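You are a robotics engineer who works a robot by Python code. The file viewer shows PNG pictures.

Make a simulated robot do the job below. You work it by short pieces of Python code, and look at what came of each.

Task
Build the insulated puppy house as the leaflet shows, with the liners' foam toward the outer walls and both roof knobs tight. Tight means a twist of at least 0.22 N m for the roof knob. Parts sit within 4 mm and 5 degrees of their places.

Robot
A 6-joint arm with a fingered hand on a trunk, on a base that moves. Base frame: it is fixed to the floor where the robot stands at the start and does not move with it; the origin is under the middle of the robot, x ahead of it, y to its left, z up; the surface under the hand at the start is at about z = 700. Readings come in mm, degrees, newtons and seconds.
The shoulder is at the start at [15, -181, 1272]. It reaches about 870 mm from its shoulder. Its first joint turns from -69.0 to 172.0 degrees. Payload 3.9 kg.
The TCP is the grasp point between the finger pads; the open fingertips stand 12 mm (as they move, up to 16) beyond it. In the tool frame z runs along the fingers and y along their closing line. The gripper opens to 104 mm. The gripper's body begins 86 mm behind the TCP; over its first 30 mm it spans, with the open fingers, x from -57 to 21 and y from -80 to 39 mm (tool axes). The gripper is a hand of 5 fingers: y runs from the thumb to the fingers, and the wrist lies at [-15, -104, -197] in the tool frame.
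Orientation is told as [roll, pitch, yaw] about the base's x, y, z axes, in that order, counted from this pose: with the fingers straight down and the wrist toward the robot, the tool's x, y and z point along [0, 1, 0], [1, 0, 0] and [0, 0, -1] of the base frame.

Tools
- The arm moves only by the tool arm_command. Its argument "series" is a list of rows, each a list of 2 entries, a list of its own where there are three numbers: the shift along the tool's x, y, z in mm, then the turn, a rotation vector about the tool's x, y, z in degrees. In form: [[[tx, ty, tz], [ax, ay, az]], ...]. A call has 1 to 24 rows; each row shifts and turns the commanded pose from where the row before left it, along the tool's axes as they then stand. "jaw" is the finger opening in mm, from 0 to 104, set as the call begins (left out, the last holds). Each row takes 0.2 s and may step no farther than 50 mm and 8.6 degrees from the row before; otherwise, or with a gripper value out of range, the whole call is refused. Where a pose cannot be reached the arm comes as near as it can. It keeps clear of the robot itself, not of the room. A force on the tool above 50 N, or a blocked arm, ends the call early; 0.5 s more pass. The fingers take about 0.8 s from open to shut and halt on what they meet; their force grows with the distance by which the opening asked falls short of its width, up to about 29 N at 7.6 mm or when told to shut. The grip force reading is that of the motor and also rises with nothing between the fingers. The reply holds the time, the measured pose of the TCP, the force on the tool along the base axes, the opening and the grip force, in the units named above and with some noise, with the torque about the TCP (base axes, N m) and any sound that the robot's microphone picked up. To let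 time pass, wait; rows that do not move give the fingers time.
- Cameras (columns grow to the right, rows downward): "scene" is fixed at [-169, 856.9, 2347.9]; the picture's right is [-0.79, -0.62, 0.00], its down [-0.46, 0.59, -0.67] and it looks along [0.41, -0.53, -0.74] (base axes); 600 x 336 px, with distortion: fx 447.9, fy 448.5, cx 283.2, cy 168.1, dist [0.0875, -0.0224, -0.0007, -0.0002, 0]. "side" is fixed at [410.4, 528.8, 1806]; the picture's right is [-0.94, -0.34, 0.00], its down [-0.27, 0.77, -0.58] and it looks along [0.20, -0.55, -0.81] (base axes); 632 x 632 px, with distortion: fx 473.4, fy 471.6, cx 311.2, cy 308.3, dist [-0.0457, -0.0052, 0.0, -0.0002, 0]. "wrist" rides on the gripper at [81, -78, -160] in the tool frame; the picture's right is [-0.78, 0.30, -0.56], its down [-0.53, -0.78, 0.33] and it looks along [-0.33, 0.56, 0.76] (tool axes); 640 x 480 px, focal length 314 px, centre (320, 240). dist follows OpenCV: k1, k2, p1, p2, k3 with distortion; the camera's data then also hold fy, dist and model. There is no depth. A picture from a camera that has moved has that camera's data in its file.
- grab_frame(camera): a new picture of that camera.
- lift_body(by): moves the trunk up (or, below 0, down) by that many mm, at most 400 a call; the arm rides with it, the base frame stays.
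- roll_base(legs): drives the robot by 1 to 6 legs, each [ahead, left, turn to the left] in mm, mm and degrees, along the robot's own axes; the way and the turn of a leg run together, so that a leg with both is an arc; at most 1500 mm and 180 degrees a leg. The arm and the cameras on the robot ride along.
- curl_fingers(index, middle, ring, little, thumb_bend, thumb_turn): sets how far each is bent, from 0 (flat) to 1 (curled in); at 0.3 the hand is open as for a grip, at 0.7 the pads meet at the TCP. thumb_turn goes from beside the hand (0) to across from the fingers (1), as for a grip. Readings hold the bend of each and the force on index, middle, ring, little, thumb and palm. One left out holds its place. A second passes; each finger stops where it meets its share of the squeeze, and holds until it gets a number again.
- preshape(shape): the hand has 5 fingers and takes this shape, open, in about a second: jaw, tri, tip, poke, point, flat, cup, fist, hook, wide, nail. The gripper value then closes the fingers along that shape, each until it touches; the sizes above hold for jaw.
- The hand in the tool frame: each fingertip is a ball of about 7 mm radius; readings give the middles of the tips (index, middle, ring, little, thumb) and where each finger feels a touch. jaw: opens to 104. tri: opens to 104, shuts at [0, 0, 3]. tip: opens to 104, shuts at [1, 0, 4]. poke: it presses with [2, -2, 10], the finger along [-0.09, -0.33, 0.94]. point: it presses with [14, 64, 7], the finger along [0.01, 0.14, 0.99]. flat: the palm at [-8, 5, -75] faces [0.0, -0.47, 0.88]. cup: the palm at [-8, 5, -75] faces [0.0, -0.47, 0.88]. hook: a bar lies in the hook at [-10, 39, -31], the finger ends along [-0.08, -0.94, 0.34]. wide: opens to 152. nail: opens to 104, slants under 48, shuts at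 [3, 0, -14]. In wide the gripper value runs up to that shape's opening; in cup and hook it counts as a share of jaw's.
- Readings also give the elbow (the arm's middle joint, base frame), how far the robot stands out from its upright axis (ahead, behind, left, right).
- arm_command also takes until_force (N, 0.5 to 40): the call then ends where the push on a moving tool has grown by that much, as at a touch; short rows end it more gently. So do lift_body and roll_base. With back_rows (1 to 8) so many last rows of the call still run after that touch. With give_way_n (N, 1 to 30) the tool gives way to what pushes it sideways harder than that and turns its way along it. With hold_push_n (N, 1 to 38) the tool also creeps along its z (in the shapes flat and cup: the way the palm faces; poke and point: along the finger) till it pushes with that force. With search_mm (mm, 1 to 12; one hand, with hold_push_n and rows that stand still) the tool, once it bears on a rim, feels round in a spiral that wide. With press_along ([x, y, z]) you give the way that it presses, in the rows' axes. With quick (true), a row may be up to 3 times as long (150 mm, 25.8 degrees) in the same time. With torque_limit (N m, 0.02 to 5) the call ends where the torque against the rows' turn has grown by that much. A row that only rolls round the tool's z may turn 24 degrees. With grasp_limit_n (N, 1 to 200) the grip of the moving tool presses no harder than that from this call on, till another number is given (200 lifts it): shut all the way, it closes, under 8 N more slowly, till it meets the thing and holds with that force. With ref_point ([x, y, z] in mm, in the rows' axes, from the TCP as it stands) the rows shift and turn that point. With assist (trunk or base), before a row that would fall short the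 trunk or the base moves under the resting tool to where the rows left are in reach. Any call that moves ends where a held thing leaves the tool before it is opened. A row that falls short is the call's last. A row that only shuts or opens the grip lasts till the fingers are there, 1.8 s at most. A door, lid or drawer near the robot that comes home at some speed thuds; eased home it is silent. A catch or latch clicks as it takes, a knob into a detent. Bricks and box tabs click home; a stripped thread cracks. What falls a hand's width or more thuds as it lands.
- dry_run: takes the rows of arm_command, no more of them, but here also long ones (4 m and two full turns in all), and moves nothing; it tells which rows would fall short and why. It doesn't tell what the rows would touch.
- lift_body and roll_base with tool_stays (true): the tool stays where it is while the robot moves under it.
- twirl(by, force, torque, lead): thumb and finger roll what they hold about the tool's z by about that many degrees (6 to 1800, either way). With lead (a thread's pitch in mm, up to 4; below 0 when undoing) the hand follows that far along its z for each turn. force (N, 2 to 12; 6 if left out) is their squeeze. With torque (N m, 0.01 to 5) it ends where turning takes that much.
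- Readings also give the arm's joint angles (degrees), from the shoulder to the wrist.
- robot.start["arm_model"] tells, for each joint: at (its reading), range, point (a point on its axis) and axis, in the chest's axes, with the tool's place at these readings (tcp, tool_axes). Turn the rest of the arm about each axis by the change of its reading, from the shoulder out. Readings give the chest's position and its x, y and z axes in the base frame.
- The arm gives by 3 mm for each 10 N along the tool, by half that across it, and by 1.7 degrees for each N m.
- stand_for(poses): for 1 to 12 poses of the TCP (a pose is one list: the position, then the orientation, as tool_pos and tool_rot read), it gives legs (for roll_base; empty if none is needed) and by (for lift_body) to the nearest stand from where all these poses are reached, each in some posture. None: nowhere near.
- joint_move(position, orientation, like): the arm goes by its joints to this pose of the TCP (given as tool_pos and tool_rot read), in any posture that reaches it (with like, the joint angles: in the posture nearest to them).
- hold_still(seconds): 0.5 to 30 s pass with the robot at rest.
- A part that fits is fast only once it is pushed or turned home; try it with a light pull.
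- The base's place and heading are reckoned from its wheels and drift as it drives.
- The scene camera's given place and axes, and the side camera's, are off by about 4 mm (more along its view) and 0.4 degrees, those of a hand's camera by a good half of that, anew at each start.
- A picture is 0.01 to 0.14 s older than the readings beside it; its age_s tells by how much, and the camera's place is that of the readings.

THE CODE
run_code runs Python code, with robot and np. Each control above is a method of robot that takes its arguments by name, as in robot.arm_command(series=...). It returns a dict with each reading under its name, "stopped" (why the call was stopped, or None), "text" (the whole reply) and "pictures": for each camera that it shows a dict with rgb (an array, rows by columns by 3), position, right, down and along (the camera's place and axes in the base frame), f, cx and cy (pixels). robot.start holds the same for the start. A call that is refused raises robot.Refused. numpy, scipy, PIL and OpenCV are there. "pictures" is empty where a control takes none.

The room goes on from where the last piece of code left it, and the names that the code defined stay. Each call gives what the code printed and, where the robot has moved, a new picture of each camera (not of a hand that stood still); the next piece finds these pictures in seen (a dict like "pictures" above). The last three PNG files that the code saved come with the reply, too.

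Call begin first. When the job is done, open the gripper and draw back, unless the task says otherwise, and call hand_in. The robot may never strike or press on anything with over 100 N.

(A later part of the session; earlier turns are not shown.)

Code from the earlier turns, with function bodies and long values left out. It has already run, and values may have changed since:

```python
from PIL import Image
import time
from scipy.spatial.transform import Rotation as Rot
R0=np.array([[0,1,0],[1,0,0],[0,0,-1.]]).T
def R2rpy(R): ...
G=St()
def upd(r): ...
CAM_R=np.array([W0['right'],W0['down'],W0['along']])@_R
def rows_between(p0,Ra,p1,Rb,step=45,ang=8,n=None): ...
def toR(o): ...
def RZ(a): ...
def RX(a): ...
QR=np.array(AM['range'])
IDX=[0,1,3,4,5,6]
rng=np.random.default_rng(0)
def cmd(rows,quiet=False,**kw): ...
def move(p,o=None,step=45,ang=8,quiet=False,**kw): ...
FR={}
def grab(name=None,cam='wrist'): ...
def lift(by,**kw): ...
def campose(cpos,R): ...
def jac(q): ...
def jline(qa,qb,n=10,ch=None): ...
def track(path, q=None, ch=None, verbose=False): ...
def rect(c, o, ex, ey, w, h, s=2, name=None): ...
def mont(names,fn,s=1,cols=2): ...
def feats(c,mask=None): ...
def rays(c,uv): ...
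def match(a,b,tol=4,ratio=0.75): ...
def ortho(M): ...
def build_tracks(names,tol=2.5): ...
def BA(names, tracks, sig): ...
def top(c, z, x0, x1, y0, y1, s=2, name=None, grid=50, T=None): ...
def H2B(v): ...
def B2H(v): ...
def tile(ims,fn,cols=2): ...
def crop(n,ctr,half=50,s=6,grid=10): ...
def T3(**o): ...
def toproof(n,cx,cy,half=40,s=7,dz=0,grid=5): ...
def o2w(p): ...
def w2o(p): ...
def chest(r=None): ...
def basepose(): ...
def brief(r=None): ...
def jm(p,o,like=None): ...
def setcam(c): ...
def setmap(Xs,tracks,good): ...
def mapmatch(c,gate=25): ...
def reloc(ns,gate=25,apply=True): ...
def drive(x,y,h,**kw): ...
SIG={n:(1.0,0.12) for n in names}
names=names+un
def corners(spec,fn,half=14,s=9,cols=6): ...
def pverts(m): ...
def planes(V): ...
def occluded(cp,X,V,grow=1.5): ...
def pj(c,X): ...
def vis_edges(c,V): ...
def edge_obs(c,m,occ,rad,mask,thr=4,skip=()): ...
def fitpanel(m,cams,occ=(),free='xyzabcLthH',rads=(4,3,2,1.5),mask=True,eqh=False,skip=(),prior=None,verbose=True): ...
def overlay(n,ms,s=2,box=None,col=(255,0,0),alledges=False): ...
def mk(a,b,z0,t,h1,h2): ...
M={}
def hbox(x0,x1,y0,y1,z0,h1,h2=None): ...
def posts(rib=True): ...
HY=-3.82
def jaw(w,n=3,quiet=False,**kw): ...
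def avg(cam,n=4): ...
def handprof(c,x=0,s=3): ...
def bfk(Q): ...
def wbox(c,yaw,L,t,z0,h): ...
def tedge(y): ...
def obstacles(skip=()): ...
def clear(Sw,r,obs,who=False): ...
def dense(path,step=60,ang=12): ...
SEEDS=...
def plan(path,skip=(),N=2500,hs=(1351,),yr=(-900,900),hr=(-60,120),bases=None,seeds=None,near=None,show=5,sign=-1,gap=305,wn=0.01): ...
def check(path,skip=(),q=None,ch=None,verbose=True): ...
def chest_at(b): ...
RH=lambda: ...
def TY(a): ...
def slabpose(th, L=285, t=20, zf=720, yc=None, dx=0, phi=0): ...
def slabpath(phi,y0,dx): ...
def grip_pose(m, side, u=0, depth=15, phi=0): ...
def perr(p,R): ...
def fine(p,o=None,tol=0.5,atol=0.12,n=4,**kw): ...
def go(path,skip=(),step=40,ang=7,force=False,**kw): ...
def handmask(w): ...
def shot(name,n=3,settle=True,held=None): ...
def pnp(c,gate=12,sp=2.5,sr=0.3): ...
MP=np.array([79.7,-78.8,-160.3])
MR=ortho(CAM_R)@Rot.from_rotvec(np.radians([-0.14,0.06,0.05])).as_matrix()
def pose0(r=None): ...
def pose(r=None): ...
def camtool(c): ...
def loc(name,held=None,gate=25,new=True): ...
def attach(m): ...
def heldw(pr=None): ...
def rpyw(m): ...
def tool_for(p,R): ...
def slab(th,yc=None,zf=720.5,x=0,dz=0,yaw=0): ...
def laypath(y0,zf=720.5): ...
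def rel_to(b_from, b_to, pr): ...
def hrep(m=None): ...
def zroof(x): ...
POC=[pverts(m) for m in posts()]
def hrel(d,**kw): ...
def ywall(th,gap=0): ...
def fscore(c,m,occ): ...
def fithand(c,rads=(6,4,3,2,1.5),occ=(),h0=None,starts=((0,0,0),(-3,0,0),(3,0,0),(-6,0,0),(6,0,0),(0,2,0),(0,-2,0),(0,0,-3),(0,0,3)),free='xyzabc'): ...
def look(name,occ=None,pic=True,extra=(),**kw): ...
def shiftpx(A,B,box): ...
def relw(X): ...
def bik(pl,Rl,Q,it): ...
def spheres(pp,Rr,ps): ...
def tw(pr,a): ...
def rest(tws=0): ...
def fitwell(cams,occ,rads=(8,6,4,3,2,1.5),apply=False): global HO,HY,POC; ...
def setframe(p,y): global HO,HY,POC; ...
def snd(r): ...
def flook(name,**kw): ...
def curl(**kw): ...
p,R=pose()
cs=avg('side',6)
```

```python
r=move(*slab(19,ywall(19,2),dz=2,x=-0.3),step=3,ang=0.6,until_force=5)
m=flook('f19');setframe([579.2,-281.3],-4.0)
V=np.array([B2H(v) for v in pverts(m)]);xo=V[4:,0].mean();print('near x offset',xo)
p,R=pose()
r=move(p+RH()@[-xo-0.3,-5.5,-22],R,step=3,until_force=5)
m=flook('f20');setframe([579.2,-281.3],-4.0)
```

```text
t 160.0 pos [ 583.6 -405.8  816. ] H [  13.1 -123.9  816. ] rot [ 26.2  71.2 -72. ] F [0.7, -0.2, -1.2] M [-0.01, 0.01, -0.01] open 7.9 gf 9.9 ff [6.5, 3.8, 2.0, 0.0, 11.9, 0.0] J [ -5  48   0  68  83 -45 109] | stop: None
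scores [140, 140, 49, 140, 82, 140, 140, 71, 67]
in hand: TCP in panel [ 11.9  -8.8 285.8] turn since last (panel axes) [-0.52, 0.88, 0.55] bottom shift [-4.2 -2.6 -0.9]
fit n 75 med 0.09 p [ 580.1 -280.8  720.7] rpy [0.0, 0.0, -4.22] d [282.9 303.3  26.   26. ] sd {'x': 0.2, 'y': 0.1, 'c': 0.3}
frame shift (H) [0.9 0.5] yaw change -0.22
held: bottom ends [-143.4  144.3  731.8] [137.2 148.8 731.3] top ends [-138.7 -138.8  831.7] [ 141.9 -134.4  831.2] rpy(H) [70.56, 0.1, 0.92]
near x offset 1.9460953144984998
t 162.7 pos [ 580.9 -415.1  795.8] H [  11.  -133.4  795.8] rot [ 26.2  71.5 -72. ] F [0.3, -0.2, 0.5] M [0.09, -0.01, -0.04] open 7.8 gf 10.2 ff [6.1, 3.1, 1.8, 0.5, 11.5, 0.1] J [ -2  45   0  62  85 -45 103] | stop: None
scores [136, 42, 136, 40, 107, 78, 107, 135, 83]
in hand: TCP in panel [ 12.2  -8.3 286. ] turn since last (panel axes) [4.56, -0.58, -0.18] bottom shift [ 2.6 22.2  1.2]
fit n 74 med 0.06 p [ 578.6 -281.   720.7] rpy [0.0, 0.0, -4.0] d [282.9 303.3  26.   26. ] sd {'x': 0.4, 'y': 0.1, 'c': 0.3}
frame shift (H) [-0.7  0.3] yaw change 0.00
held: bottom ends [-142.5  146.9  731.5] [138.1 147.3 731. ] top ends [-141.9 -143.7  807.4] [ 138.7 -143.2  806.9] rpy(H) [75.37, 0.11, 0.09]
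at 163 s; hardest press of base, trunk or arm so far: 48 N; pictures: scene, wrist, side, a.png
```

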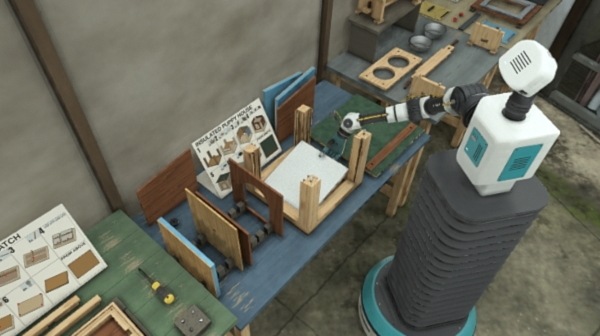

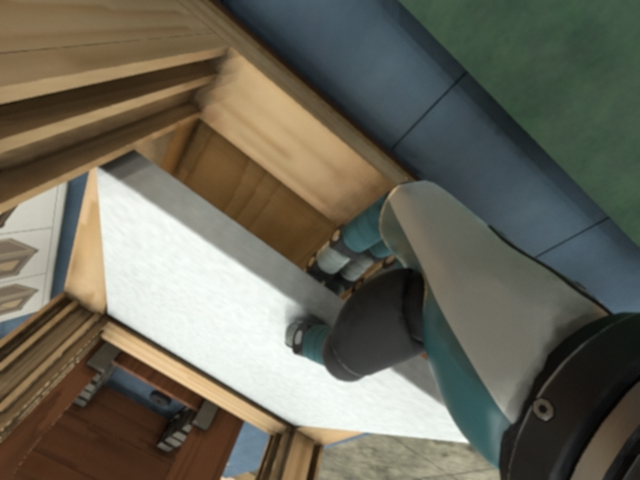

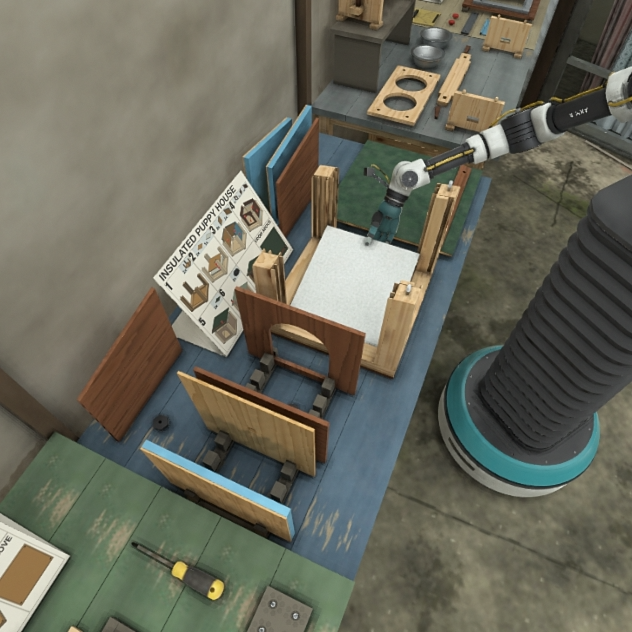

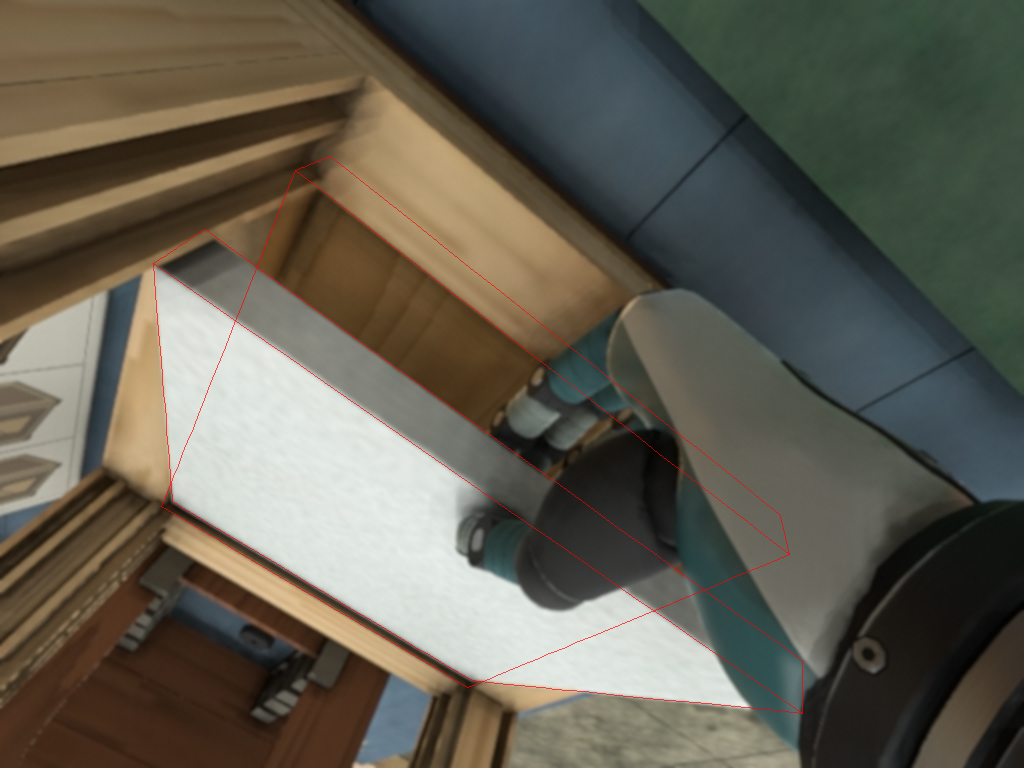

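```python
r=hrel([0,-2.5,-20],step=3,until_force=3)
if r['stopped']: hrel([0,0,3],quiet=True)
curl(thumb_bend=0.45)
p,R=pose()
check([(p+RH()@[0,-40,0],R),(p+RH()@[0,-45,40],R)],skip=('sill',))
r=hrel([0,-40,0],step=14)
r=hrel([0,-3,40],step=14)
c=shot('f21')
```

```text
t 165.0 pos [ 582.3 -413.7  781. ] H [  12.4 -131.9  781. ] rot [ 25.7  71.1 -72.5] F [0.0, -0.5, 0.4] M [0.06, 0.04, 0.04] open 8.1 gf 10.1 ff [6.8, 5.0, 0.8, 0.4, 12.0, 0.0] J [  1  43   0  56  85 -46  99] | stop: stopped in row 7: the force on the tool changed by as much as was asked; the commanded pose now lies on the row's line, as far along as the tool got
   >> stopped in row 7: the force on the tool changed by as much as was asked; the commanded pose now lies on the row's line, as far along as the tool got
t 166.5 pos [ 581.8 -412.3  783.8] H [  11.7 -130.5  783.8] rot [ 25.9  71.2 -72.3] F [0.6, -1.0, 0.0] M [0.0, -0.01, 0.01] open 35.4 gf 0.1 ff [0.2, 0.0, 0.0, 0.1, 0.0, 0.1] J [  0  44   0  57  85 -46 100] | stop: None
   bend [0.68, 0.7, 0.7, 0.71, 0.51, 1.0] tips [[6.6, 8.6, 5.1], [-10.2, 7.9, 5.2], [-28.8, 5.3, -0.1], [-41.6, 4.5, -12.4], [-2.4, -41.7, 2.5]]
    [ 579.  -452.2  783.8] q [ -4.  47.   0.  56.  93. -45.  94.] ok True marg 54 det 0.55 clr 25 ('roof', 17)
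    [ 578.7 -457.2  823.8] q [-14.  54.   0.  69.  96. -41. 104.] ok True marg 52 det 0.51 clr 36 ('roof', 17)
t 167.6 pos [ 576.4 -453.5  785. ] H [   9.3 -172.   785. ] rot [ 25.9  71.2 -72.3] F [0.6, 0.2, -0.1] M [0.02, 0.04, 0.0] open 35.2 gf 0.0 ff [0.1, 0.1, 0.1, 0.0, 0.1, 0.0] J [ -4  47   0  56  94 -45  94] | stop: None
t 168.7 pos [ 577.  -456.9  824.6] H [  10.1 -175.4  824.6] rot [ 25.7  71.2 -72.5] F [0.0, -0.1, 0.7] M [-0.01, 0.01, -0.03] open 35.9 gf 0.1 ff [0.0, 0.0, 0.0, 0.1, 0.1, 0.1] J [-13  54   0  68  96 -41 103] | stop: None
at 169 s; hardest press of base, trunk or arm so far: 48 N; pictures: scene, wrist, side
```

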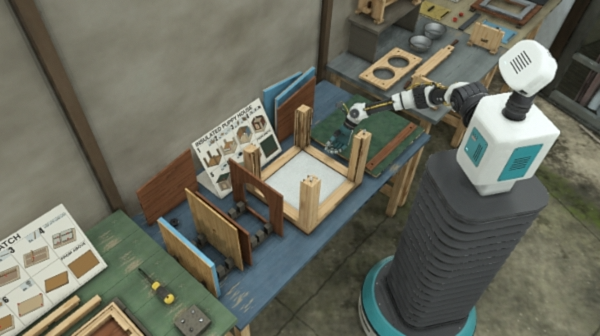

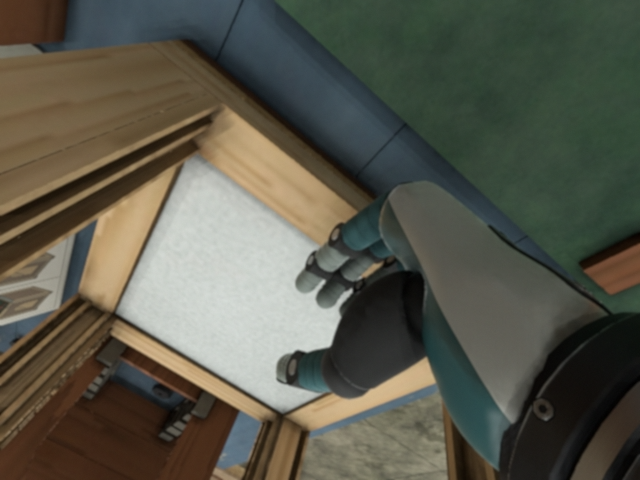

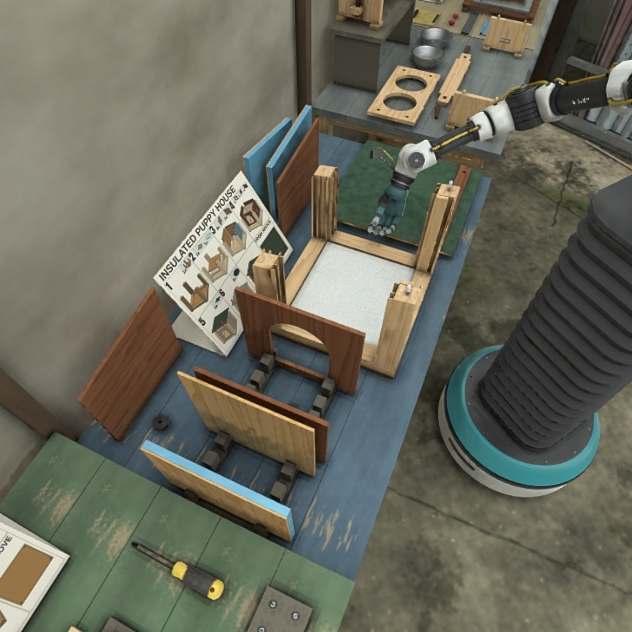

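```python
p,R=pose()
Rm=RZ(HY)@RX(45)@RZ(-90)@R0
pth=[(H2B([15,-200,900]),RZ(HY)@RX(55)@RZ(-90)@R0@TY(3)),(H2B([15,-200,1000]),RZ(HY)@RX(35)@RZ(-90)@R0@TY(0)),(H2B([10,-150,1100]),RZ(HY)@RX(15)@RZ(-70)@R0@TY(0)),(H2B([0,-100,1150]),RZ(HY)@RX(5)@RZ(-30)@R0@TY(5))]
check(pth)
Image.fromarray(FR['f21']['rgb']).crop((60,100,460,460)).resize((1200,1080),Image.BICUBIC).save('a.png')
```

```text
[ 580.2 -481.9  900. ] q [-30.  77.   0.  88.  91. -44. 137.] ok True marg 35 det 0.20 clr 59 ('post0', 9)
    [ 580.2 -481.9 1000. ] q [-18.  84.   0.  99.  80. -74. 155.] ok False marg 17 det 0.03 clr 94 ('post0', 14)
    [ 578.7 -431.6 1100. ] q [-28. 117.   0. 108.  88. -73. 155.] ok False marg 17 det 0.01 clr 113 ('post0', 17)
    [ 572.2 -381.1 1150. ] q [-19. 110.   0. 121.  61. -77. 133.] ok True marg 20 det 0.36 clr 161 ('post2', 17)
at 169 s; hardest press of base, trunk or arm so far: 48 N; pictures: a.png
```

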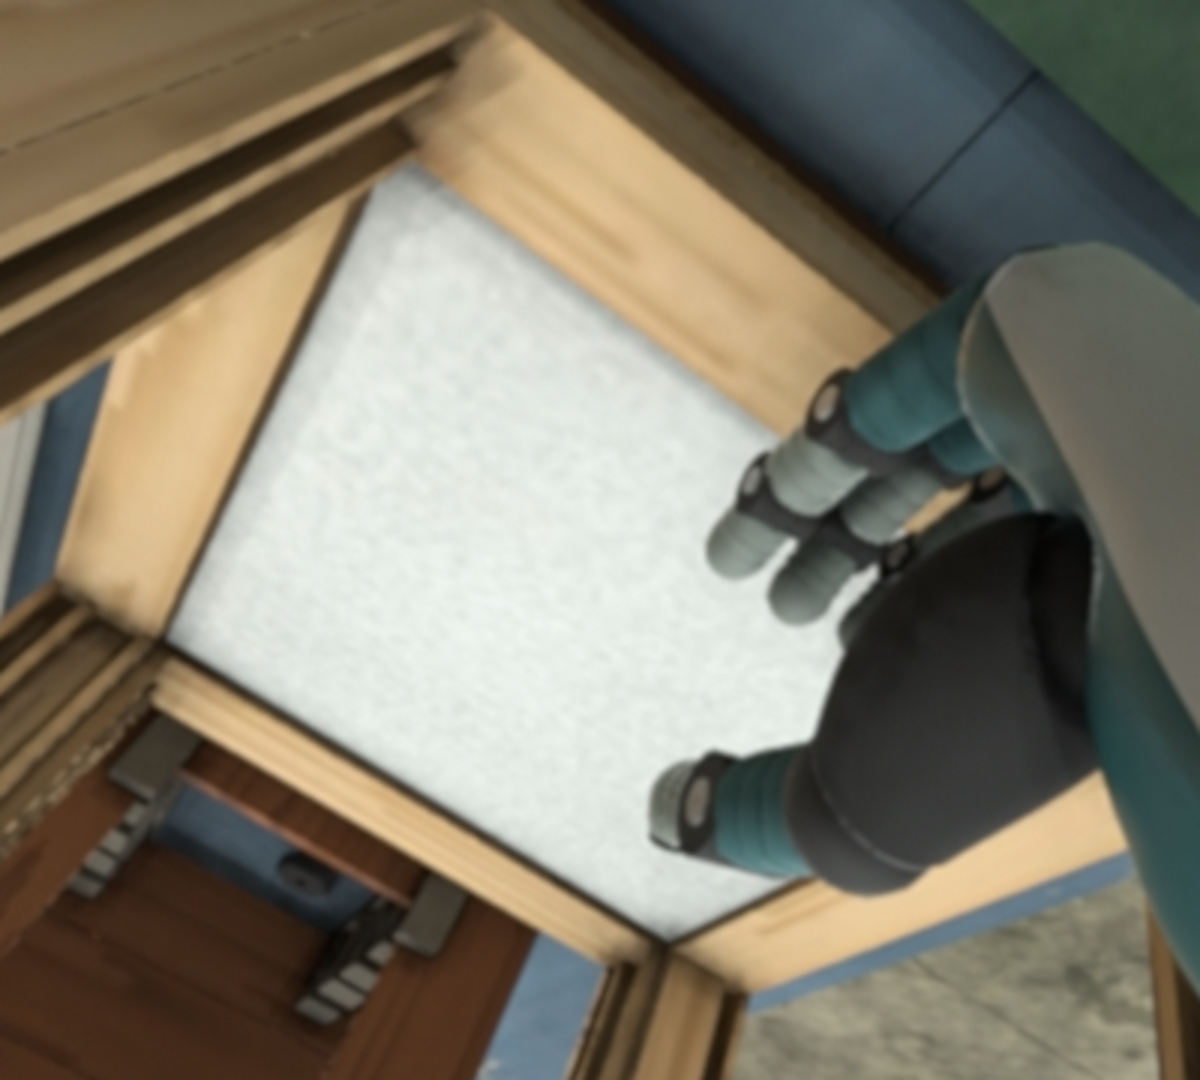

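```python
FSPH=[([0,-25,0],12),([0,25,0],14),([-30,25,-3],16)]
def qeval(Q,obs,ch,held=False,fing=True):
    pp,Rr,ps,ax=bfk(Q);G.ax=ax
    dt=np.linalg.det(np.concatenate([np.cross(ax,pp[:,None]-ps)/300,ax],2))
    S,r=spheres(pp,Rr,ps)
    if fing:
        S=np.concatenate([S,np.stack([pp+Rr@np.array(v,float) for v,_ in FSPH],1)],1);r=np.r_[r,[x for _,x in FSPH]]
    if held:
        L,t,h1,h2=G.h['d'];pts=np.array([[u*L/2,0,v*(h1+(h2-h1)*(u+1)/2)] for u in np.linspace(-1,1,9) for v in np.linspace(0,1,9) if abs(u)==1 or v in(0,.5,1) or u==0])
        pts=G.h['p']+pts@G.h['R'].T
        S=np.concatenate([S,pp[:,None]+np.einsum('nij,kj->nki',Rr,pts)],1);r=np.r_[r,[t/2]*len(pts)]
    cl=clear(S@ch[1].T+ch[0],r,obs)
    # own body: trunk column and chest
    far=S[:,8:];own=(np.linalg.norm(far[...,:2]-[30,0],axis=2)-np.where(far[...,2]<-330,300,200)-r[8:]).min(1)
    return np.minimum(cl,own),dt,np.minimum(Q-QR[:,0],QR[:,1]-Q)[:,IDX].min(1),pp,Rr
def jpath(p,o,skip=(),seed=None,held=False,need=25,tries=400,qg=None):
    ch=chest();obs=obstacles(skip);qa=np.array(G.r['joint angles']);R=toR(o)
    if qg is None:
        sd=np.vstack([qa,SEEDS]) if seed is None else np.array([seed],float)
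        Q,e,dt,_,_,_=bik(np.tile(ch[1].T@(np.array(p)-ch[0]),(len(sd),1)),np.tile(ch[1].T@R,(len(sd),1,1)),sd,30)
        k=(e<3e-3)&(dt<-0.1)
        if not k.any(): raise RuntimeError('no IK')
        Q=Q[k];qg=Q[np.abs(Q-qa).sum(1).argmin()]
    def dq(vs):
        out=[vs[0]]
        for a,b in zip(vs[:-1],vs[1:]):
            n=max(1,int(np.abs(b-a).max()/3)+1);out+=[a+(b-a)*k/n for k in range(1,n+1)]
        return np.array(out)
    c0,d0,m0,_,_=qeval(np.array([qa,qg]),obs,ch,held)
    needc=min(need,c0.min()-1);needd=min(0.3,-d0.max()*0.85);needm=min(6,m0.min()-.5)
    best=None
    for t in range(tries):
        nv=0 if t==0 else (1 if t%3 else 2)
        vs=[qa]+[np.clip(qa+(qg-qa)*(k+1)/(nv+1)+rng.normal(0,1,7)*[1,1,0,1,1,1,1]*rng.uniform(5,30),QR[:,0],QR[:,1]) for k in range(nv)]+[qg]
        Q=dq(vs);cl,dt,mg,pp,Rr=qeval(Q,obs,ch,held)
        if cl.min()>=needc and -dt.max()>=needd and mg.min()>=needm:
            cost=np.linalg.norm(np.diff(pp,axis=0),axis=1).sum()+2*len(Q)+3*np.maximum(0,60-cl).mean()*5
            if best is None or cost<best[0]: best=(cost,Q,pp,Rr,cl.min(),-dt.max(),mg.min())
            if t==0 and cl.min()>=need: break
    if best is None: raise RuntimeError('no path; ends clr %s det %s marg %s'%(c0,d0,m0))
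    print('jpath n',len(best[1]),'clr %.0f det %.2f marg %.0f'%best[4:],'goal q',qg.round(0))
    return [(ch[0]+ch[1]@a,ch[1]@b) for a,b in zip(best[2],best[3])]
def follow(ps,step=35,ang=7,**kw):
    keep=[ps[0]]
    for i in range(1,len(ps)):
        nx=ps[min(i+1,len(ps)-1)]
        if i==len(ps)-1 or np.linalg.norm(nx[0]-keep[-1][0])>step or np.degrees(Rot.from_matrix(keep[-1][1].T@nx[1]).magnitude())>ang: keep.append(ps[i])
    rows=[]
    for a,b in zip(keep[:-1],keep[1:]): rows+=rows_between(a[0],a[1],b[0],b[1],48,8.4)
    for i in range(0,len(rows),24):
        r=cmd(rows[i:i+24],quiet=True,**kw)
        if r['stopped']: brief();raise RuntimeError('stopped')
def jgo(p,o,step=35,ang=7,skip=(),seed=None,held=False,need=25,**kw):
    follow(jpath(p,o,skip,seed,held,need),step,ang,**kw);move(p,o,**kw)
M['foamF']=hbox(-140,140,-150,150,720,740)
jgo(H2B([-10,-120,1130]),RZ(HY)@RZ(-25)@R0@TY(8),need=30)
G.dp=np.zeros(3);G.dR=np.eye(3)
jaw(50,3,quiet=True)
c=loc('g0')
w=fitwell([c],[],rads=(3,2,1.5))
overlay('g0',[w]+posts(False),1.6).save('a.png')
```

```text
jpath n 25 clr 34 det 0.16 marg 3 goal q [   7.   60.    0.  121.   26. -112.   95.]
t 175.8 pos [ 562.9 -398.1 1128.7] H [  -8.1 -117.7 1128.7] rot [  7.9   0.1 -29.3] F [-0.3, 0.4, -0.4] M [-0.01, 0.0, 0.01] open 35.9 gf 0.0 ff [0.0, 0.1, 0.0, 0.0, 0.0, 0.0] J [  10   56    0  119   22 -113   91] | stop: None
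reloc n 228 inl 208 med 0.49 shift at cam [-1.1  1.1] yaw -0.08
D [1.95, -17.3, -2.37] base [ -89.9 -384.8   50.3]
pnp n 228 med 0.48 dp [-0.1 -3.2 -1.4] dr [0.23, -0.1, 0.22]
tool corr [ 2.8 -3.6 -1.5] [0.07, -0.47, 0.15]
fit n 128 med 0.21 p [ 579.4 -282.4  720.7] rpy [0.0, 0.0, -3.92] d [282.9 303.3  26.   26. ] sd {'x': 0.1, 'y': 0.1, 'c': 0.2}
frame shift (H) [ 0.3 -1.1] yaw change 0.08
at 178 s; hardest press of base, trunk or arm so far: 48 N; pictures: scene, wrist, side, a.png
```

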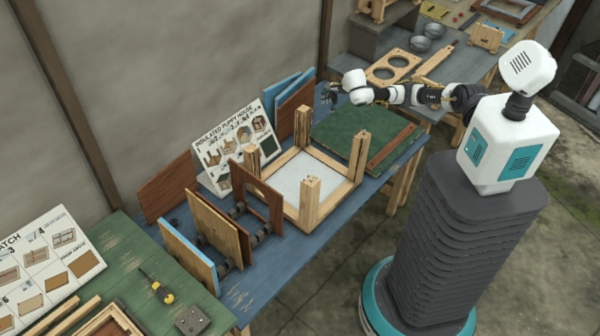

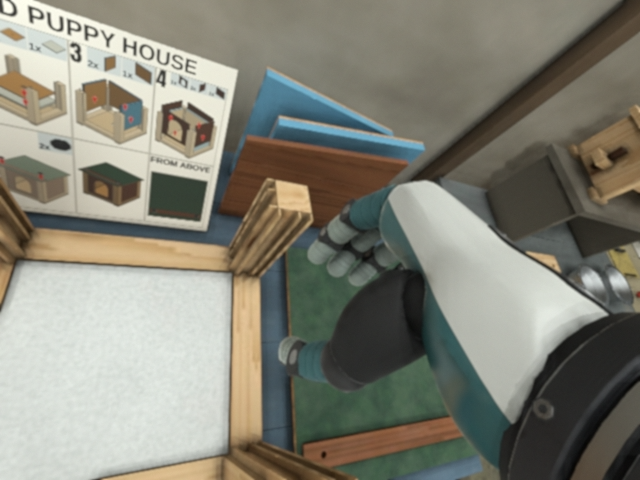

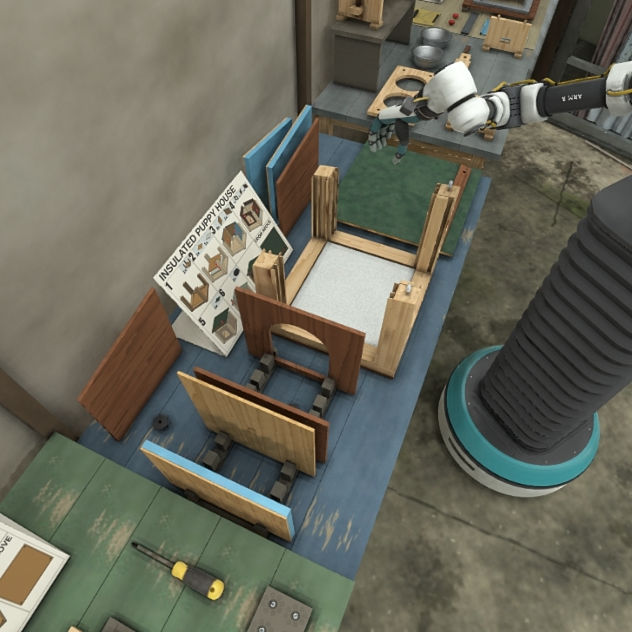

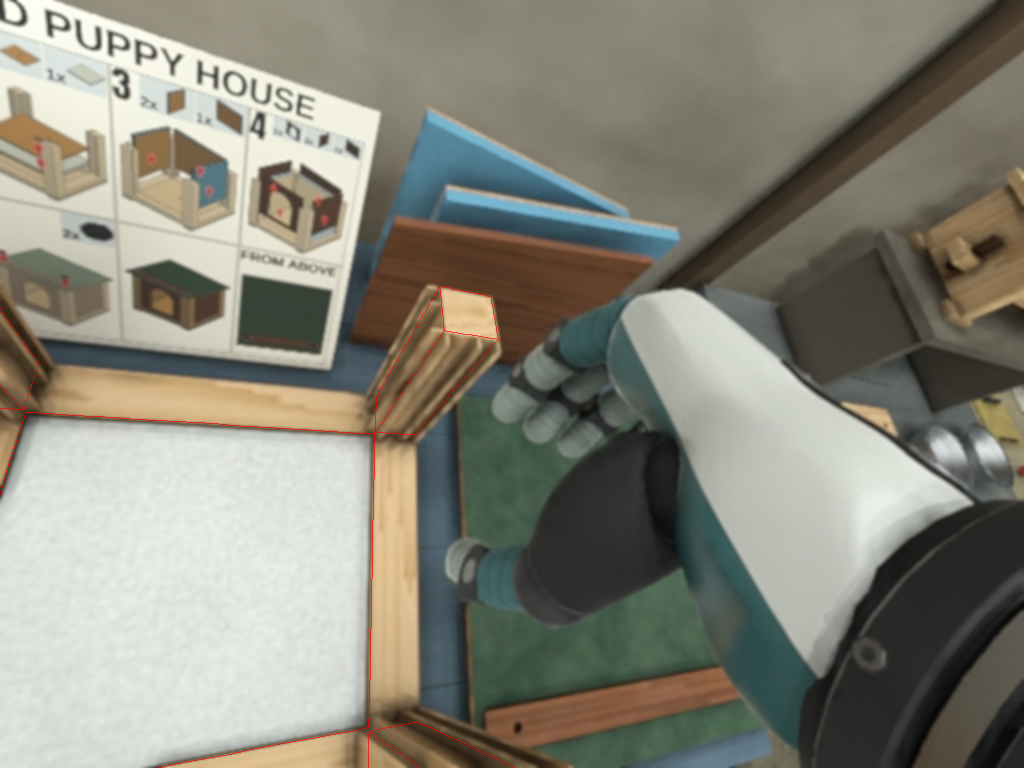

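```python
extra=['f0','f1','f2','f3','f4','f8','f9','f10','g0']
for n in extra: SIG[n]=(3.0,0.25)
names=names+extra
t0=time.time()
tracks=build_tracks(names,3.0)
Xs,yb,mres,xsd=BA(names,tracks,SIG)
good=(mres<0.6)&(xsd<4);setmap(Xs,tracks,good);print(good.sum(),time.time()-t0)
w=fitwell(['v4','v5','w1','v1','w0','v6','v0','v2','w2'],[],rads=(2,1.5))
w=fitwell(['g0'],[],rads=(2,1.5))
A=[];B_=[]
for n in ['v0','v1','v2','v3','v4','v5','v6']:
    c=FR[n];p,R=c['tool'];Rc=np.array([c['right'],c['down'],c['along']])
    A.append(R.T@(c['position']-p));B_.append(np.degrees(Rot.from_matrix(ortho(CAM_R).T@(Rc@R)).as_rotvec()))
print(np.mean(A,0),np.mean(B_,0).round(2).tolist(),'now used',MP,np.degrees(Rot.from_matrix(ortho(CAM_R).T@MR).as_rotvec()).round(2).tolist())
```

```text
median res 0.21896020628930712 n 6485 pts 1114
mount [ 0.1  0.  -0. ] [-0.02, 0.05, -0.01] sd [1.  0.8 1.4] [0.07, 0.06, 0.07]
  w0 [-0.2  0.3  0.6] [0.11, 0.05, 0.04]
  w1 [-0.2 -0.1  0.4] [0.03, -0.08, 0.09]
  w2 [-0.2  0.  -0.6] [-0.02, 0.02, -0.04]
  w3 [-1.2 -0.3  0.6] [0.01, -0.02, -0.05]
  w4 [ 0.6 -0.1 -0.4] [-0.03, 0.05, 0.02]
  v0 [1.  0.  0.7] [0.02, 0.01, -0.03]
  v1 [ 0.  -0.   0.6] [-0.02, -0.06, -0.03]
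  v2 [0.4 0.4 0.1] [0.06, -0.08, 0.04]
  v3 [0.3 0.5 0.2] [-0.07, 0.09, -0.04]
  v4 [ 0.1 -0.1 -0.3] [0.01, -0.04, 0.04]
  v5 [ 0.2 -0.6 -0.4] [0.03, -0.01, -0.0]
  v6 [-0.1  0.1 -0.1] [0.0, 0.04, -0.02]
  u0 [-0.6  0.4 -0.8] [0.0, 0.1, -0.07]
  u1 [-0.6 -0.1 -1.1] [-0.17, 0.02, -0.03]
  u2 [-1.1 -0.6 -1.4] [-0.06, 0.14, 0.02]
  u3 [-1.9 -0.3 -2.3] [-0.08, 0.09, 0.06]
  u4 [-1.3 -0.5 -0.4] [-0.05, -0.06, 0.04]
  u5 [ 1.2 -0.9 -0.5] [-0.12, -0.01, 0.04]
  u6 [1.  0.7 0.1] [0.03, 0.02, 0.08]
  u7 [-0.9  0.7 -0.2] [0.02, 0.05, 0.02]
  f0 [-0.1  1.5 -2.5] [0.05, -0.09, -0.06]
  f1 [-0.8  0.2 -1.5] [-0.02, -0.03, -0.01]
  f2 [-1.7 -0.3 -0.3] [-0.0, 0.07, -0.0]
  f3 [ 0.4  0.6 -0.5] [0.07, -0.05, -0.03]
  f4 [-0.7  0.8  0. ] [0.12, 0.03, 0.02]
  f8 [ 1.4  0.3 -1.6] [0.06, -0.03, -0.07]
  f9 [ 0.  -0.6 -0.1] [-0.05, -0.03, -0.07]
  f10 [ 0.1 -0.8  0.8] [-0.04, -0.08, -0.07]
  g0 [-0.  -1.7  0.1] [-0.13, -0.09, -0.08]
811 17.066909074783325
fit n 1091 med 0.16 p [ 579.3 -281.3  720.7] rpy [0.0, 0.0, -3.74] d [282.9 303.3  26.   26. ] sd {'x': 0.0, 'y': 0.0, 'c': 0.1}
frame shift (H) [0.1 0. ] yaw change 0.26
fit n 130 med 0.33 p [ 579.7 -281.8  720.7] rpy [0.0, 0.0, -3.7] d [282.9 303.3  26.   26. ] sd {'x': 0.2, 'y': 0.2, 'c': 0.3}
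frame shift (H) [ 0.5 -0.5] yaw change 0.30
[  79.2  -78.1 -160.4] [0.13, -0.07, 0.01] now used [  79.7  -78.8 -160.3] [-0.14, 0.06, 0.05]
at 178 s; hardest press of base, trunk or arm so far: 48 N; pictures: none, as the robot has not moved
```

```python
MP=np.array([79.2,-78.1,-160.4]);MR=ortho(CAM_R)@Rot.from_rotvec(np.radians([0.13,-0.07,0.01])).as_matrix()
setframe([579.5,-281.6],-3.8)
def set_h(m,gp,gR): G.h={'p':gR.T@(m['p']-gp),'R':gR.T@m['R'],'d':m['d'].copy()}
for side in (-1,1):
  for phi in (5,15):
    gp,gR=grip_pose(M['ply'],side,5*(-side),16,phi);print('side',side,'phi',phi,gp,R2rpy(gR))
    res=plan([(gp+[0,0,70],gR),(gp,gR),(gp+[0,0,60],gR)],skip=('ply',),N=12000,yr=(-300,900),hr=(-90,120),show=2)
for phi in (3,8):
    gp,gR=grip_pose(M['ply'],-1,5,16,phi);gR=RZ(4)@gR;set_h(M['ply'],gp,gR);G.h['R']=(RZ(-4)@gR).T@RZ(-4)@M['ply']['R'];G.h['p']=(RZ(-4)@gR).T@(M['ply']['p']-gp)
    zf=740.5
    st1=[slab(90,10,zf,dz=30,yaw=40),slab(88,60,zf,dz=20)]+[slab(t,60,zf) for t in (88,75)]+[slab(62,90,zf)]
    st2=[slab(62,90,zf),slab(50,None,zf)]+[slab(t,None,zf) for t in (40,30,20,12)]
    for nm,st in (('st1',st1),('st2',st2),('both',st1+st2)):
        print(phi,nm);res=plan(st,skip=('sill','ply','foamF'),N=15000,yr=(-600,100),hr=(-20,90),show=2,seeds=SEEDS[[1,3]])
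```

```text
side -1 phi 5 [656.5 230.8 998.1] [  5.   -1.3 -94.4]
 base [  81.  752.   -3. 1351.] marg 27 det 1.00 clr 74 q0 [ 56.  16.   0.  44. -28. -88.  79.] q1 [ 56.  15.   0.  43. -28. -87.  80.]
 base [  73.  701.   -6. 1351.] marg 25 det 1.06 clr 74 q0 [ 58.   7.   0.  43. -34. -90.  81.] q1 [ 57.   7.   0.  42. -34. -89.  82.]
side -1 phi 15 [656.5 230.8 998.1] [ 15.   -1.3 -94.4]
 base [  81.  772.   -8. 1351.] marg 35 det 1.06 clr 70 q0 [ 54.  12.   0.  47. -28. -80.  82.] q1 [ 54.  12.   0.  46. -28. -79.  83.]
 base [  74.  793.   -3. 1351.] marg 35 det 0.99 clr 70 q0 [ 53.  20.   0.  48. -23. -80.  82.] q1 [ 52.  20.   0.  47. -23. -79.  83.]
side 1 phi 5 [646.6 231.6 998.1] [ 5.   1.3 85.6]
 base [  20.  -84.   49. 1351.] marg 26 det 1.02 clr 67 q0 [ 57.  13.   0.  56.  34. -89. -37.] q1 [ 56.  13.   0.  55.  35. -88. -38.]
 base [  17. -112.   53. 1351.] marg 28 det 0.91 clr 72 q0 [ 58.  16.   0.  53.  35. -87. -36.] q1 [ 57.  15.   0.  52.  35. -85. -37.]
side 1 phi 15 [646.6 231.6 998.1] [15.   1.3 85.6]
 base [  12. -158.   82. 1351.] marg 38 det 0.62 clr 67 q0 [ 29.  59.   0.  67.  77. -77. -18.] q1 [ 29.  59.   0.  66.  77. -77. -19.]
 base [   3. -127.   79. 1351.] marg 36 det 0.64 clr 63 q0 [ 30.  59.   0.  68.  78. -79. -20.] q1 [ 29.  58.   0.  67.  77. -78. -21.]
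3 st1
 base [ -76.   16.    7. 1351.] marg 19 det 0.78 clr 103 q0 [ 45.   6.   0.  67. -23. -87.  51.] q1 [ 60.  16.   0.  33.  -0. -88.  85.]
 base [ -88.   -6.   10. 1351.] marg 19 det 0.85 clr 104 q0 [ 45.   8.   0.  67. -23. -88.  53.] q1 [ 58.  18.   0.  36.   1. -90.  87.]
3 st2
 base [ -69. -571.   42. 1351.] marg 21 det 0.69 clr 25 q0 [ 64.  -1.   0.  27. -10. -94. 135.] q1 [ 29.  19.   0.  44.  57. -53. 104.]
 base [ -67. -561.   40. 1351.] marg 20 det 0.63 clr 25 q0 [ 65.  -3.   0.  24. -11. -92. 134.] q1 [ 31.  17.   0.  41.  56. -53. 101.]
3 both
 base [ -50. -326.   29. 1351.] marg 2 det 0.37 clr 0 q0 [  44.  -10.    0.   67.  -44. -100.   73.] q1 [ 27.  29.   0.  39.  71. -65.  83.]
 base [ -49. -322.   28. 1351.] marg 2 det 0.39 clr 0 q0 [  44.  -10.    0.   67.  -45. -100.   73.] q1 [ 29.  28.   0.  38.  70. -66.  82.]
8 st1
 base [ -97.   42.    9. 1351.] marg 23 det 0.60 clr 94 q0 [ 44.  13.   0.  67. -15. -83.  53.] q1 [ 61.  21.   0.  29.   2. -82.  86.]
 base [ -63.   79.    2. 1351.] marg 23 det 0.62 clr 90 q0 [ 44.   9.   0.  69. -15. -82.  48.] q1 [ 62.  17.   0.  28.   1. -81.  82.]
8 st2
 base [ -81. -269.   48. 1351.] marg 11 det 0.21 clr 27 q0 [   7.   53.    0.   99.   41. -104.  147.] q1 [ -0.  51.   0.  40. 112. -54.  77.]
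 base [ -87. -520.   38. 1351.] marg 20 det 0.63 clr 11 q0 [ 57.  -1.   0.  39. -13. -95. 133.] q1 [ 30.  19.   0.  42.  58. -51. 103.]
8 both
 base [ -86. -330.   39. 1351.] marg 2 det 0.52 clr 12 q0 [  40.    5.    0.   74.  -33. -101.   78.] q1 [ 17.  38.   0.  43.  84. -57.  87.]
 base [ -70. -316.   34. 1351.] marg 2 det 0.60 clr 2 q0 [  40.   -1.    0.   75.  -38. -100.   75.] q1 [ 20.  35.   0.  44.  79. -59.  88.]
at 178 s; hardest press of base, trunk or arm so far: 48 N; pictures: none, as the robot has not moved
```

```python
def lay2(phi1,phi2,y0=70,zf=740.5):
    st1=[slab(88,10,zf,dz=30,yaw=40),slab(84,y0,zf,dz=20),slab(84,y0,zf),slab(72,y0+10,zf),slab(60,y0+40,zf),slab(52,None,zf)]
    st2=[tw(slab(t,None,zf),phi2-phi1) for t in (48,40,30,20,11)]
    e=st2[-1];st2+=[(e[0]+RH()@[0,-40,0],e[1])]
    return st1+st2
for phi1,phi2 in ((15,4),(20,4),(20,7),(25,4)):
    gp,gR=grip_pose(M['ply'],-1,5,16,phi1);set_h(M['ply'],gp,RZ(4)@gR)
    print(phi1,phi2);bs=np.c_[rng.uniform(-160,10,12000),rng.uniform(-560,-200,12000),rng.uniform(20,70,12000),np.full(12000,1351)]
    res=plan(lay2(phi1,phi2),skip=('sill','ply','foamF'),bases=bs,show=3,seeds=SEEDS[[1,3]])
```

```text
15 4
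 base [ -83. -423.   42. 1351.] marg 9 det 0.54 clr 15 q0 [ 43.   1.   0.  68. -35. -96.  88.] q1 [ 18.  37.   0.  43.  83. -57.  88.]
 base [ -88. -426.   42. 1351.] marg 10 det 0.34 clr 15 q0 [ 44.   1.   0.  67. -35. -96.  88.] q1 [ 20.  37.   0.  40.  83. -57.  86.]
 base [ -77. -429.   41. 1351.] marg 9 det 0.51 clr 14 q0 [ 43.  -1.   0.  68. -36. -96.  88.] q1 [ 17.  36.   0.  47.  81. -57.  90.]
20 4
 base [ -87. -442.   43. 1351.] marg 12 det 0.42 clr 15 q0 [ 42.   0.   0.  69. -36. -92.  92.] q1 [ 19.  36.   0.  43.  81. -57.  89.]
 base [-101. -445.   46. 1351.] marg 12 det 0.39 clr 19 q0 [ 42.   6.   0.  69. -32. -93.  93.] q1 [ 19.  39.   0.  37.  87. -56.  86.]
 base [ -79. -436.   42. 1351.] marg 12 det 0.62 clr 14 q0 [ 41.  -1.   0.  71. -37. -93.  91.] q1 [ 17.  35.   0.  47.  81. -56.  91.]
20 7
 base [-101. -433.   45. 1351.] marg 13 det 0.47 clr 15 q0 [ 42.   4.   0.  69. -33. -92.  92.] q1 [ 18.  38.   0.  41.  85. -54.  89.]
 base [-103. -422.   45. 1351.] marg 12 det 0.42 clr 16 q0 [ 40.   6.   0.  72. -31. -93.  91.] q1 [ 18.  39.   0.  39.  87. -54.  87.]
 base [-109. -425.   46. 1351.] marg 12 det 0.35 clr 16 q0 [ 41.   8.   0.  71. -30. -93.  92.] q1 [ 19.  40.   0.  36.  89. -54.  85.]
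25 4
 base [ -96. -447.   44. 1351.] marg 15 det 0.43 clr 18 q0 [ 40.   2.   0.  72. -35. -89.  95.] q1 [ 21.  36.   0.  38.  83. -56.  87.]
 base [ -99. -471.   49. 1351.] marg 14 det 0.51 clr 17 q0 [ 39.   7.   0.  72. -32. -91.  98.] q1 [ 14.  40.   0.  45.  87. -52.  92.]
 base [ -97. -479.   51. 1351.] marg 13 det 0.54 clr 17 q0 [ 39.   8.   0.  72. -32. -92.  99.] q1 [ 10.  40.   0.  48.  89. -50.  94.]
at 178 s; hardest press of base, trunk or arm so far: 48 N; pictures: none, as the robot has not moved
```

```python
def basecheck(bs,skip=(),held=False):
    obs=obstacles(skip);q=np.array([G.r['joint angles']],float);b0=basepose();c0=chest();worst=(999,None)
    pts=[b0]
    for b in bs:
        a=pts[-1];b=np.array(b,float);n=max(1,int(np.linalg.norm(b[:2]-a[:2])/25),int(abs(b[2]-a[2])/2))
        pts+=[a+(b-a)*k/n for k in range(1,n+1)]
    for b in pts:
        Rr=RZ(b[2]-b0[2]);ch=(Rr@(c0[0]-[b0[0],b0[1],0])+[b[0],b[1],0],Rr@c0[1])
        cl=qeval(q,obs,ch,held)[0][0];cl=min(cl,tedge(b[1])-b[0]-285+20)
        if cl<worst[0]: worst=(round(cl),b)
    print('basecheck',worst);return worst[0]
def travel(bs,skip=(),held=False,need=30,**kw):
    if basecheck(bs,skip,held)<need: raise RuntimeError('drive too close')
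    G.dp=np.zeros(3);G.dR=np.eye(3)
    for b in bs:
        r=drive(*b,**kw)
        if r['stopped']: raise RuntimeError('stopped')
gp,gR=grip_pose(M['ply'],-1,5,16,20);gR=RZ(3)@gR
BP=np.array([30,780,-4.])
pre=(gp+[0,0,130],gR)
plan([pre,(gp,gR)],skip=('ply',),bases=[[*BP,1351]],show=1)
c1=rel_to(BP,basepose(),pre);print(c1[0],R2rpy(c1[1]))
G.dp=np.zeros(3);G.dR=np.eye(3)
jgo(*c1,need=30)
b=basepose()
travel([(-150,300,b[2]),(-150,300,BP[2]),(-150,BP[1],BP[2])])
c=loc('g1',gate=45)
```

```text
base [  30.  780.   -4. 1351.] marg 19 det 0.48 clr 68 q0 [ 62.  17.   0.  41. -25. -76.  81.] q1 [ 60.  16.   0.  21. -30. -56.  93.]
[ 721.6 -196.1 1128.1] [ 20.   -1.3 -37. ]
jpath n 25 clr 34 det 0.21 marg 2 goal q [ 59.  16.   0.  47. -25. -80.  80.]
t 181.9 pos [ 721.4 -200.2 1127.1] H [ 136.2   90.6 1127.1] rot [ 20.2  -1.2 -37.1] F [0.0, -0.5, -0.3] M [0.02, -0.01, 0.02] open 48.2 gf 0.1 ff [0.1, 0.1, 0.0, 0.0, 0.1, 0.0] J [ 59  17   0  48 -24 -79  80] | stop: None
basecheck (40, array([-150. ,  476.8,   -4. ]))
t 186.1 pos [ 660.   485.4 1125.6] H [  29.5  770.6 1125.6] rot [ 19.9  -1.1 -37.5] F [-0.2, -0.5, -0.6] M [0.01, 0.0, 0.02] open 48.2 gf 0.0 ff [0.1, 0.0, 0.1, 0.0, 0.0, 0.1] J [ 59  18   0  47 -23 -79  80] | stop: None
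base [-150.6  313.    50. ]
t 189.4 pos [ 458.2 -262.9 1125.9] H [-122.3   10.6 1125.9] rot [ 19.7  -1.1 -92.6] F [-0.1, 0.4, -0.1] M [0.01, 0.0, 0.02] open 48.2 gf 0.1 ff [0.1, 0.0, 0.0, 0.0, 0.1, 0.1] J [ 59  18   0  47 -23 -79  80] | stop: None
base [-150.1  300.    -5. ]
t 193.3 pos [ 473.   244.9 1125.1] H [-141.1  518.3 1125.1] rot [ 19.8  -1.2 -91.2] F [-0.5, 0.6, 0.4] M [-0.04, 0.0, -0.02] open 48.2 gf 0.0 ff [0.0, 0.0, 0.0, 0.0, 0.0, 0.1] J [ 59  18   0  47 -23 -79  80] | stop: None
base [-146.2  795.9   -3.7]
reloc n 114 inl 89 med 0.84 shift at cam [ -1.  -31.3] yaw -1.23
D [-6.29, -37.89, -3.6] base [-136.9  778.2   -4.9]
pnp n 113 med 0.73 dp [0.8 2.7 0.1] dr [-0.21, 0.12, -0.07]
tool corr [0.7 0.6 0.3] [-0.03, 0.15, 0.05]
at 194 s; hardest press of base, trunk or arm so far: 48 N; pictures: scene, wrist, side
```

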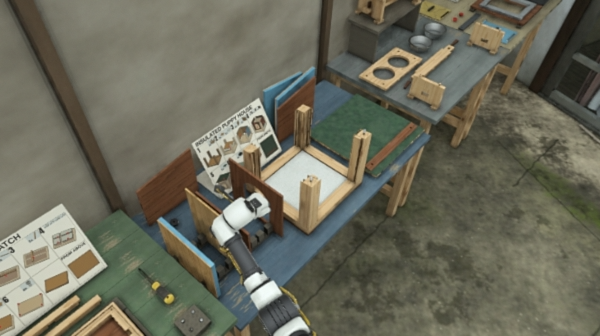

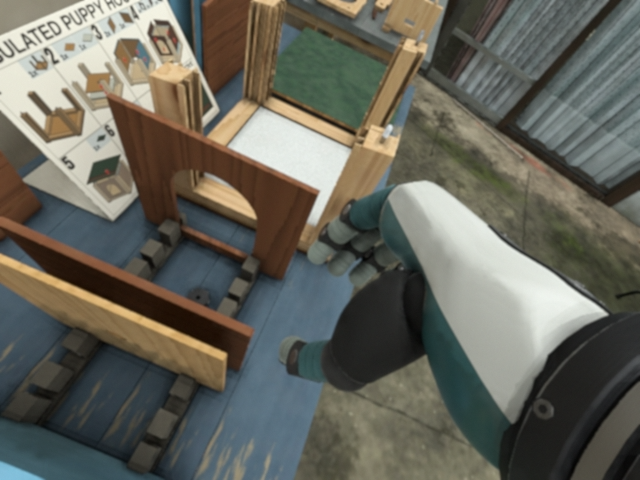

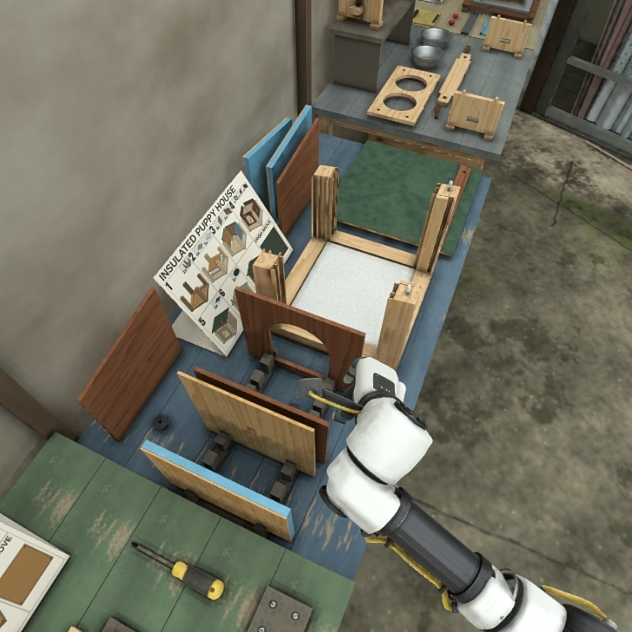

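```python
def others(k=None): return POC+[pverts(m) for j,m in M.items() if j!=k and j!='foamF']
travel([(55,775,-4.9)],need=20)
loc('g2')
go([(gp+[0,0,55],gR)],skip=('ply',),jaw=36)
c=loc('g3')
m=fitpanel(M['ply'],[c],others('ply'),free='xyac',rads=(4,3,2,1.5));print(m['p']-M['ply']['p'])
overlay(c,[m,M['br'],M['door']],1.6).save('a.png')
```

```text
basecheck (68, array([ 55. , 775. ,  -4.9]))
t 196.5 pos [ 669.   209.7 1125.4] H [  56.7  496.1 1125.4] rot [ 19.9  -1.2 -92.4] F [-0.4, 0.1, 0.9] M [-0.01, -0.03, 0.0] open 48.2 gf 0.0 ff [0.1, 0.0, 0.1, 0.0, 0.0, 0.1] J [ 59  18   0  47 -23 -79  80] | stop: None
base [ 62.7 769.8  -5.1]
reloc n 144 inl 127 med 0.70 shift at cam [-5.9 -0.4] yaw -0.18
D [-13.23, -36.05, -3.78] base [ 58.3 771.4  -5.3]
pnp n 142 med 0.60 dp [ 1.5  0.6 -0. ] dr [-0.09, 0.18, -0.02]
tool corr [0.2 0.  0.7] [0.03, 0.24, 0.03]
    [ 656.5  230.8 1053.1] q [ 49.  16.   0.  52. -24. -75.  84.] ok True marg 37 det 1.25 clr 122 ('br', 17)
t 198.6 pos [ 653.3  226.1 1055.5] H [  40.   511.5 1055.5] rot [ 19.7  -1.5 -91.2] F [-0.2, 0.1, 0.4] M [-0.02, -0.01, 0.0] open 38.1 gf 0.0 ff [0.0, 0.0, 0.0, 0.1, 0.1, 0.0] J [ 50  16   0  51 -23 -75  84] | stop: None
reloc n 94 inl 71 med 0.86 shift at cam [-0.3  0.7] yaw 0.01
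D [-13.46, -35.55, -3.77] base [ 57.9 771.9  -5.3]
pnp n 97 med 0.82 dp [0.7 0.1 1.2] dr [0.02, 0.17, 0.02]
tool corr [1.5 1.1 2. ] [0.09, 0.05, 0.07]
fit n 197 med 0.15 p [650.2 224.8 713.6] rpy [-1.27, -0.02, -4.31] d [280.9   6.8 300.6 300.6] sd {'x': 0.2, 'y': 0.1, 'a': 0.1, 'c': 0.2}
[-1.   0.2 -0. ]
at 199 s; hardest press of base, trunk or arm so far: 48 N; pictures: scene, wrist, side, a.png
```

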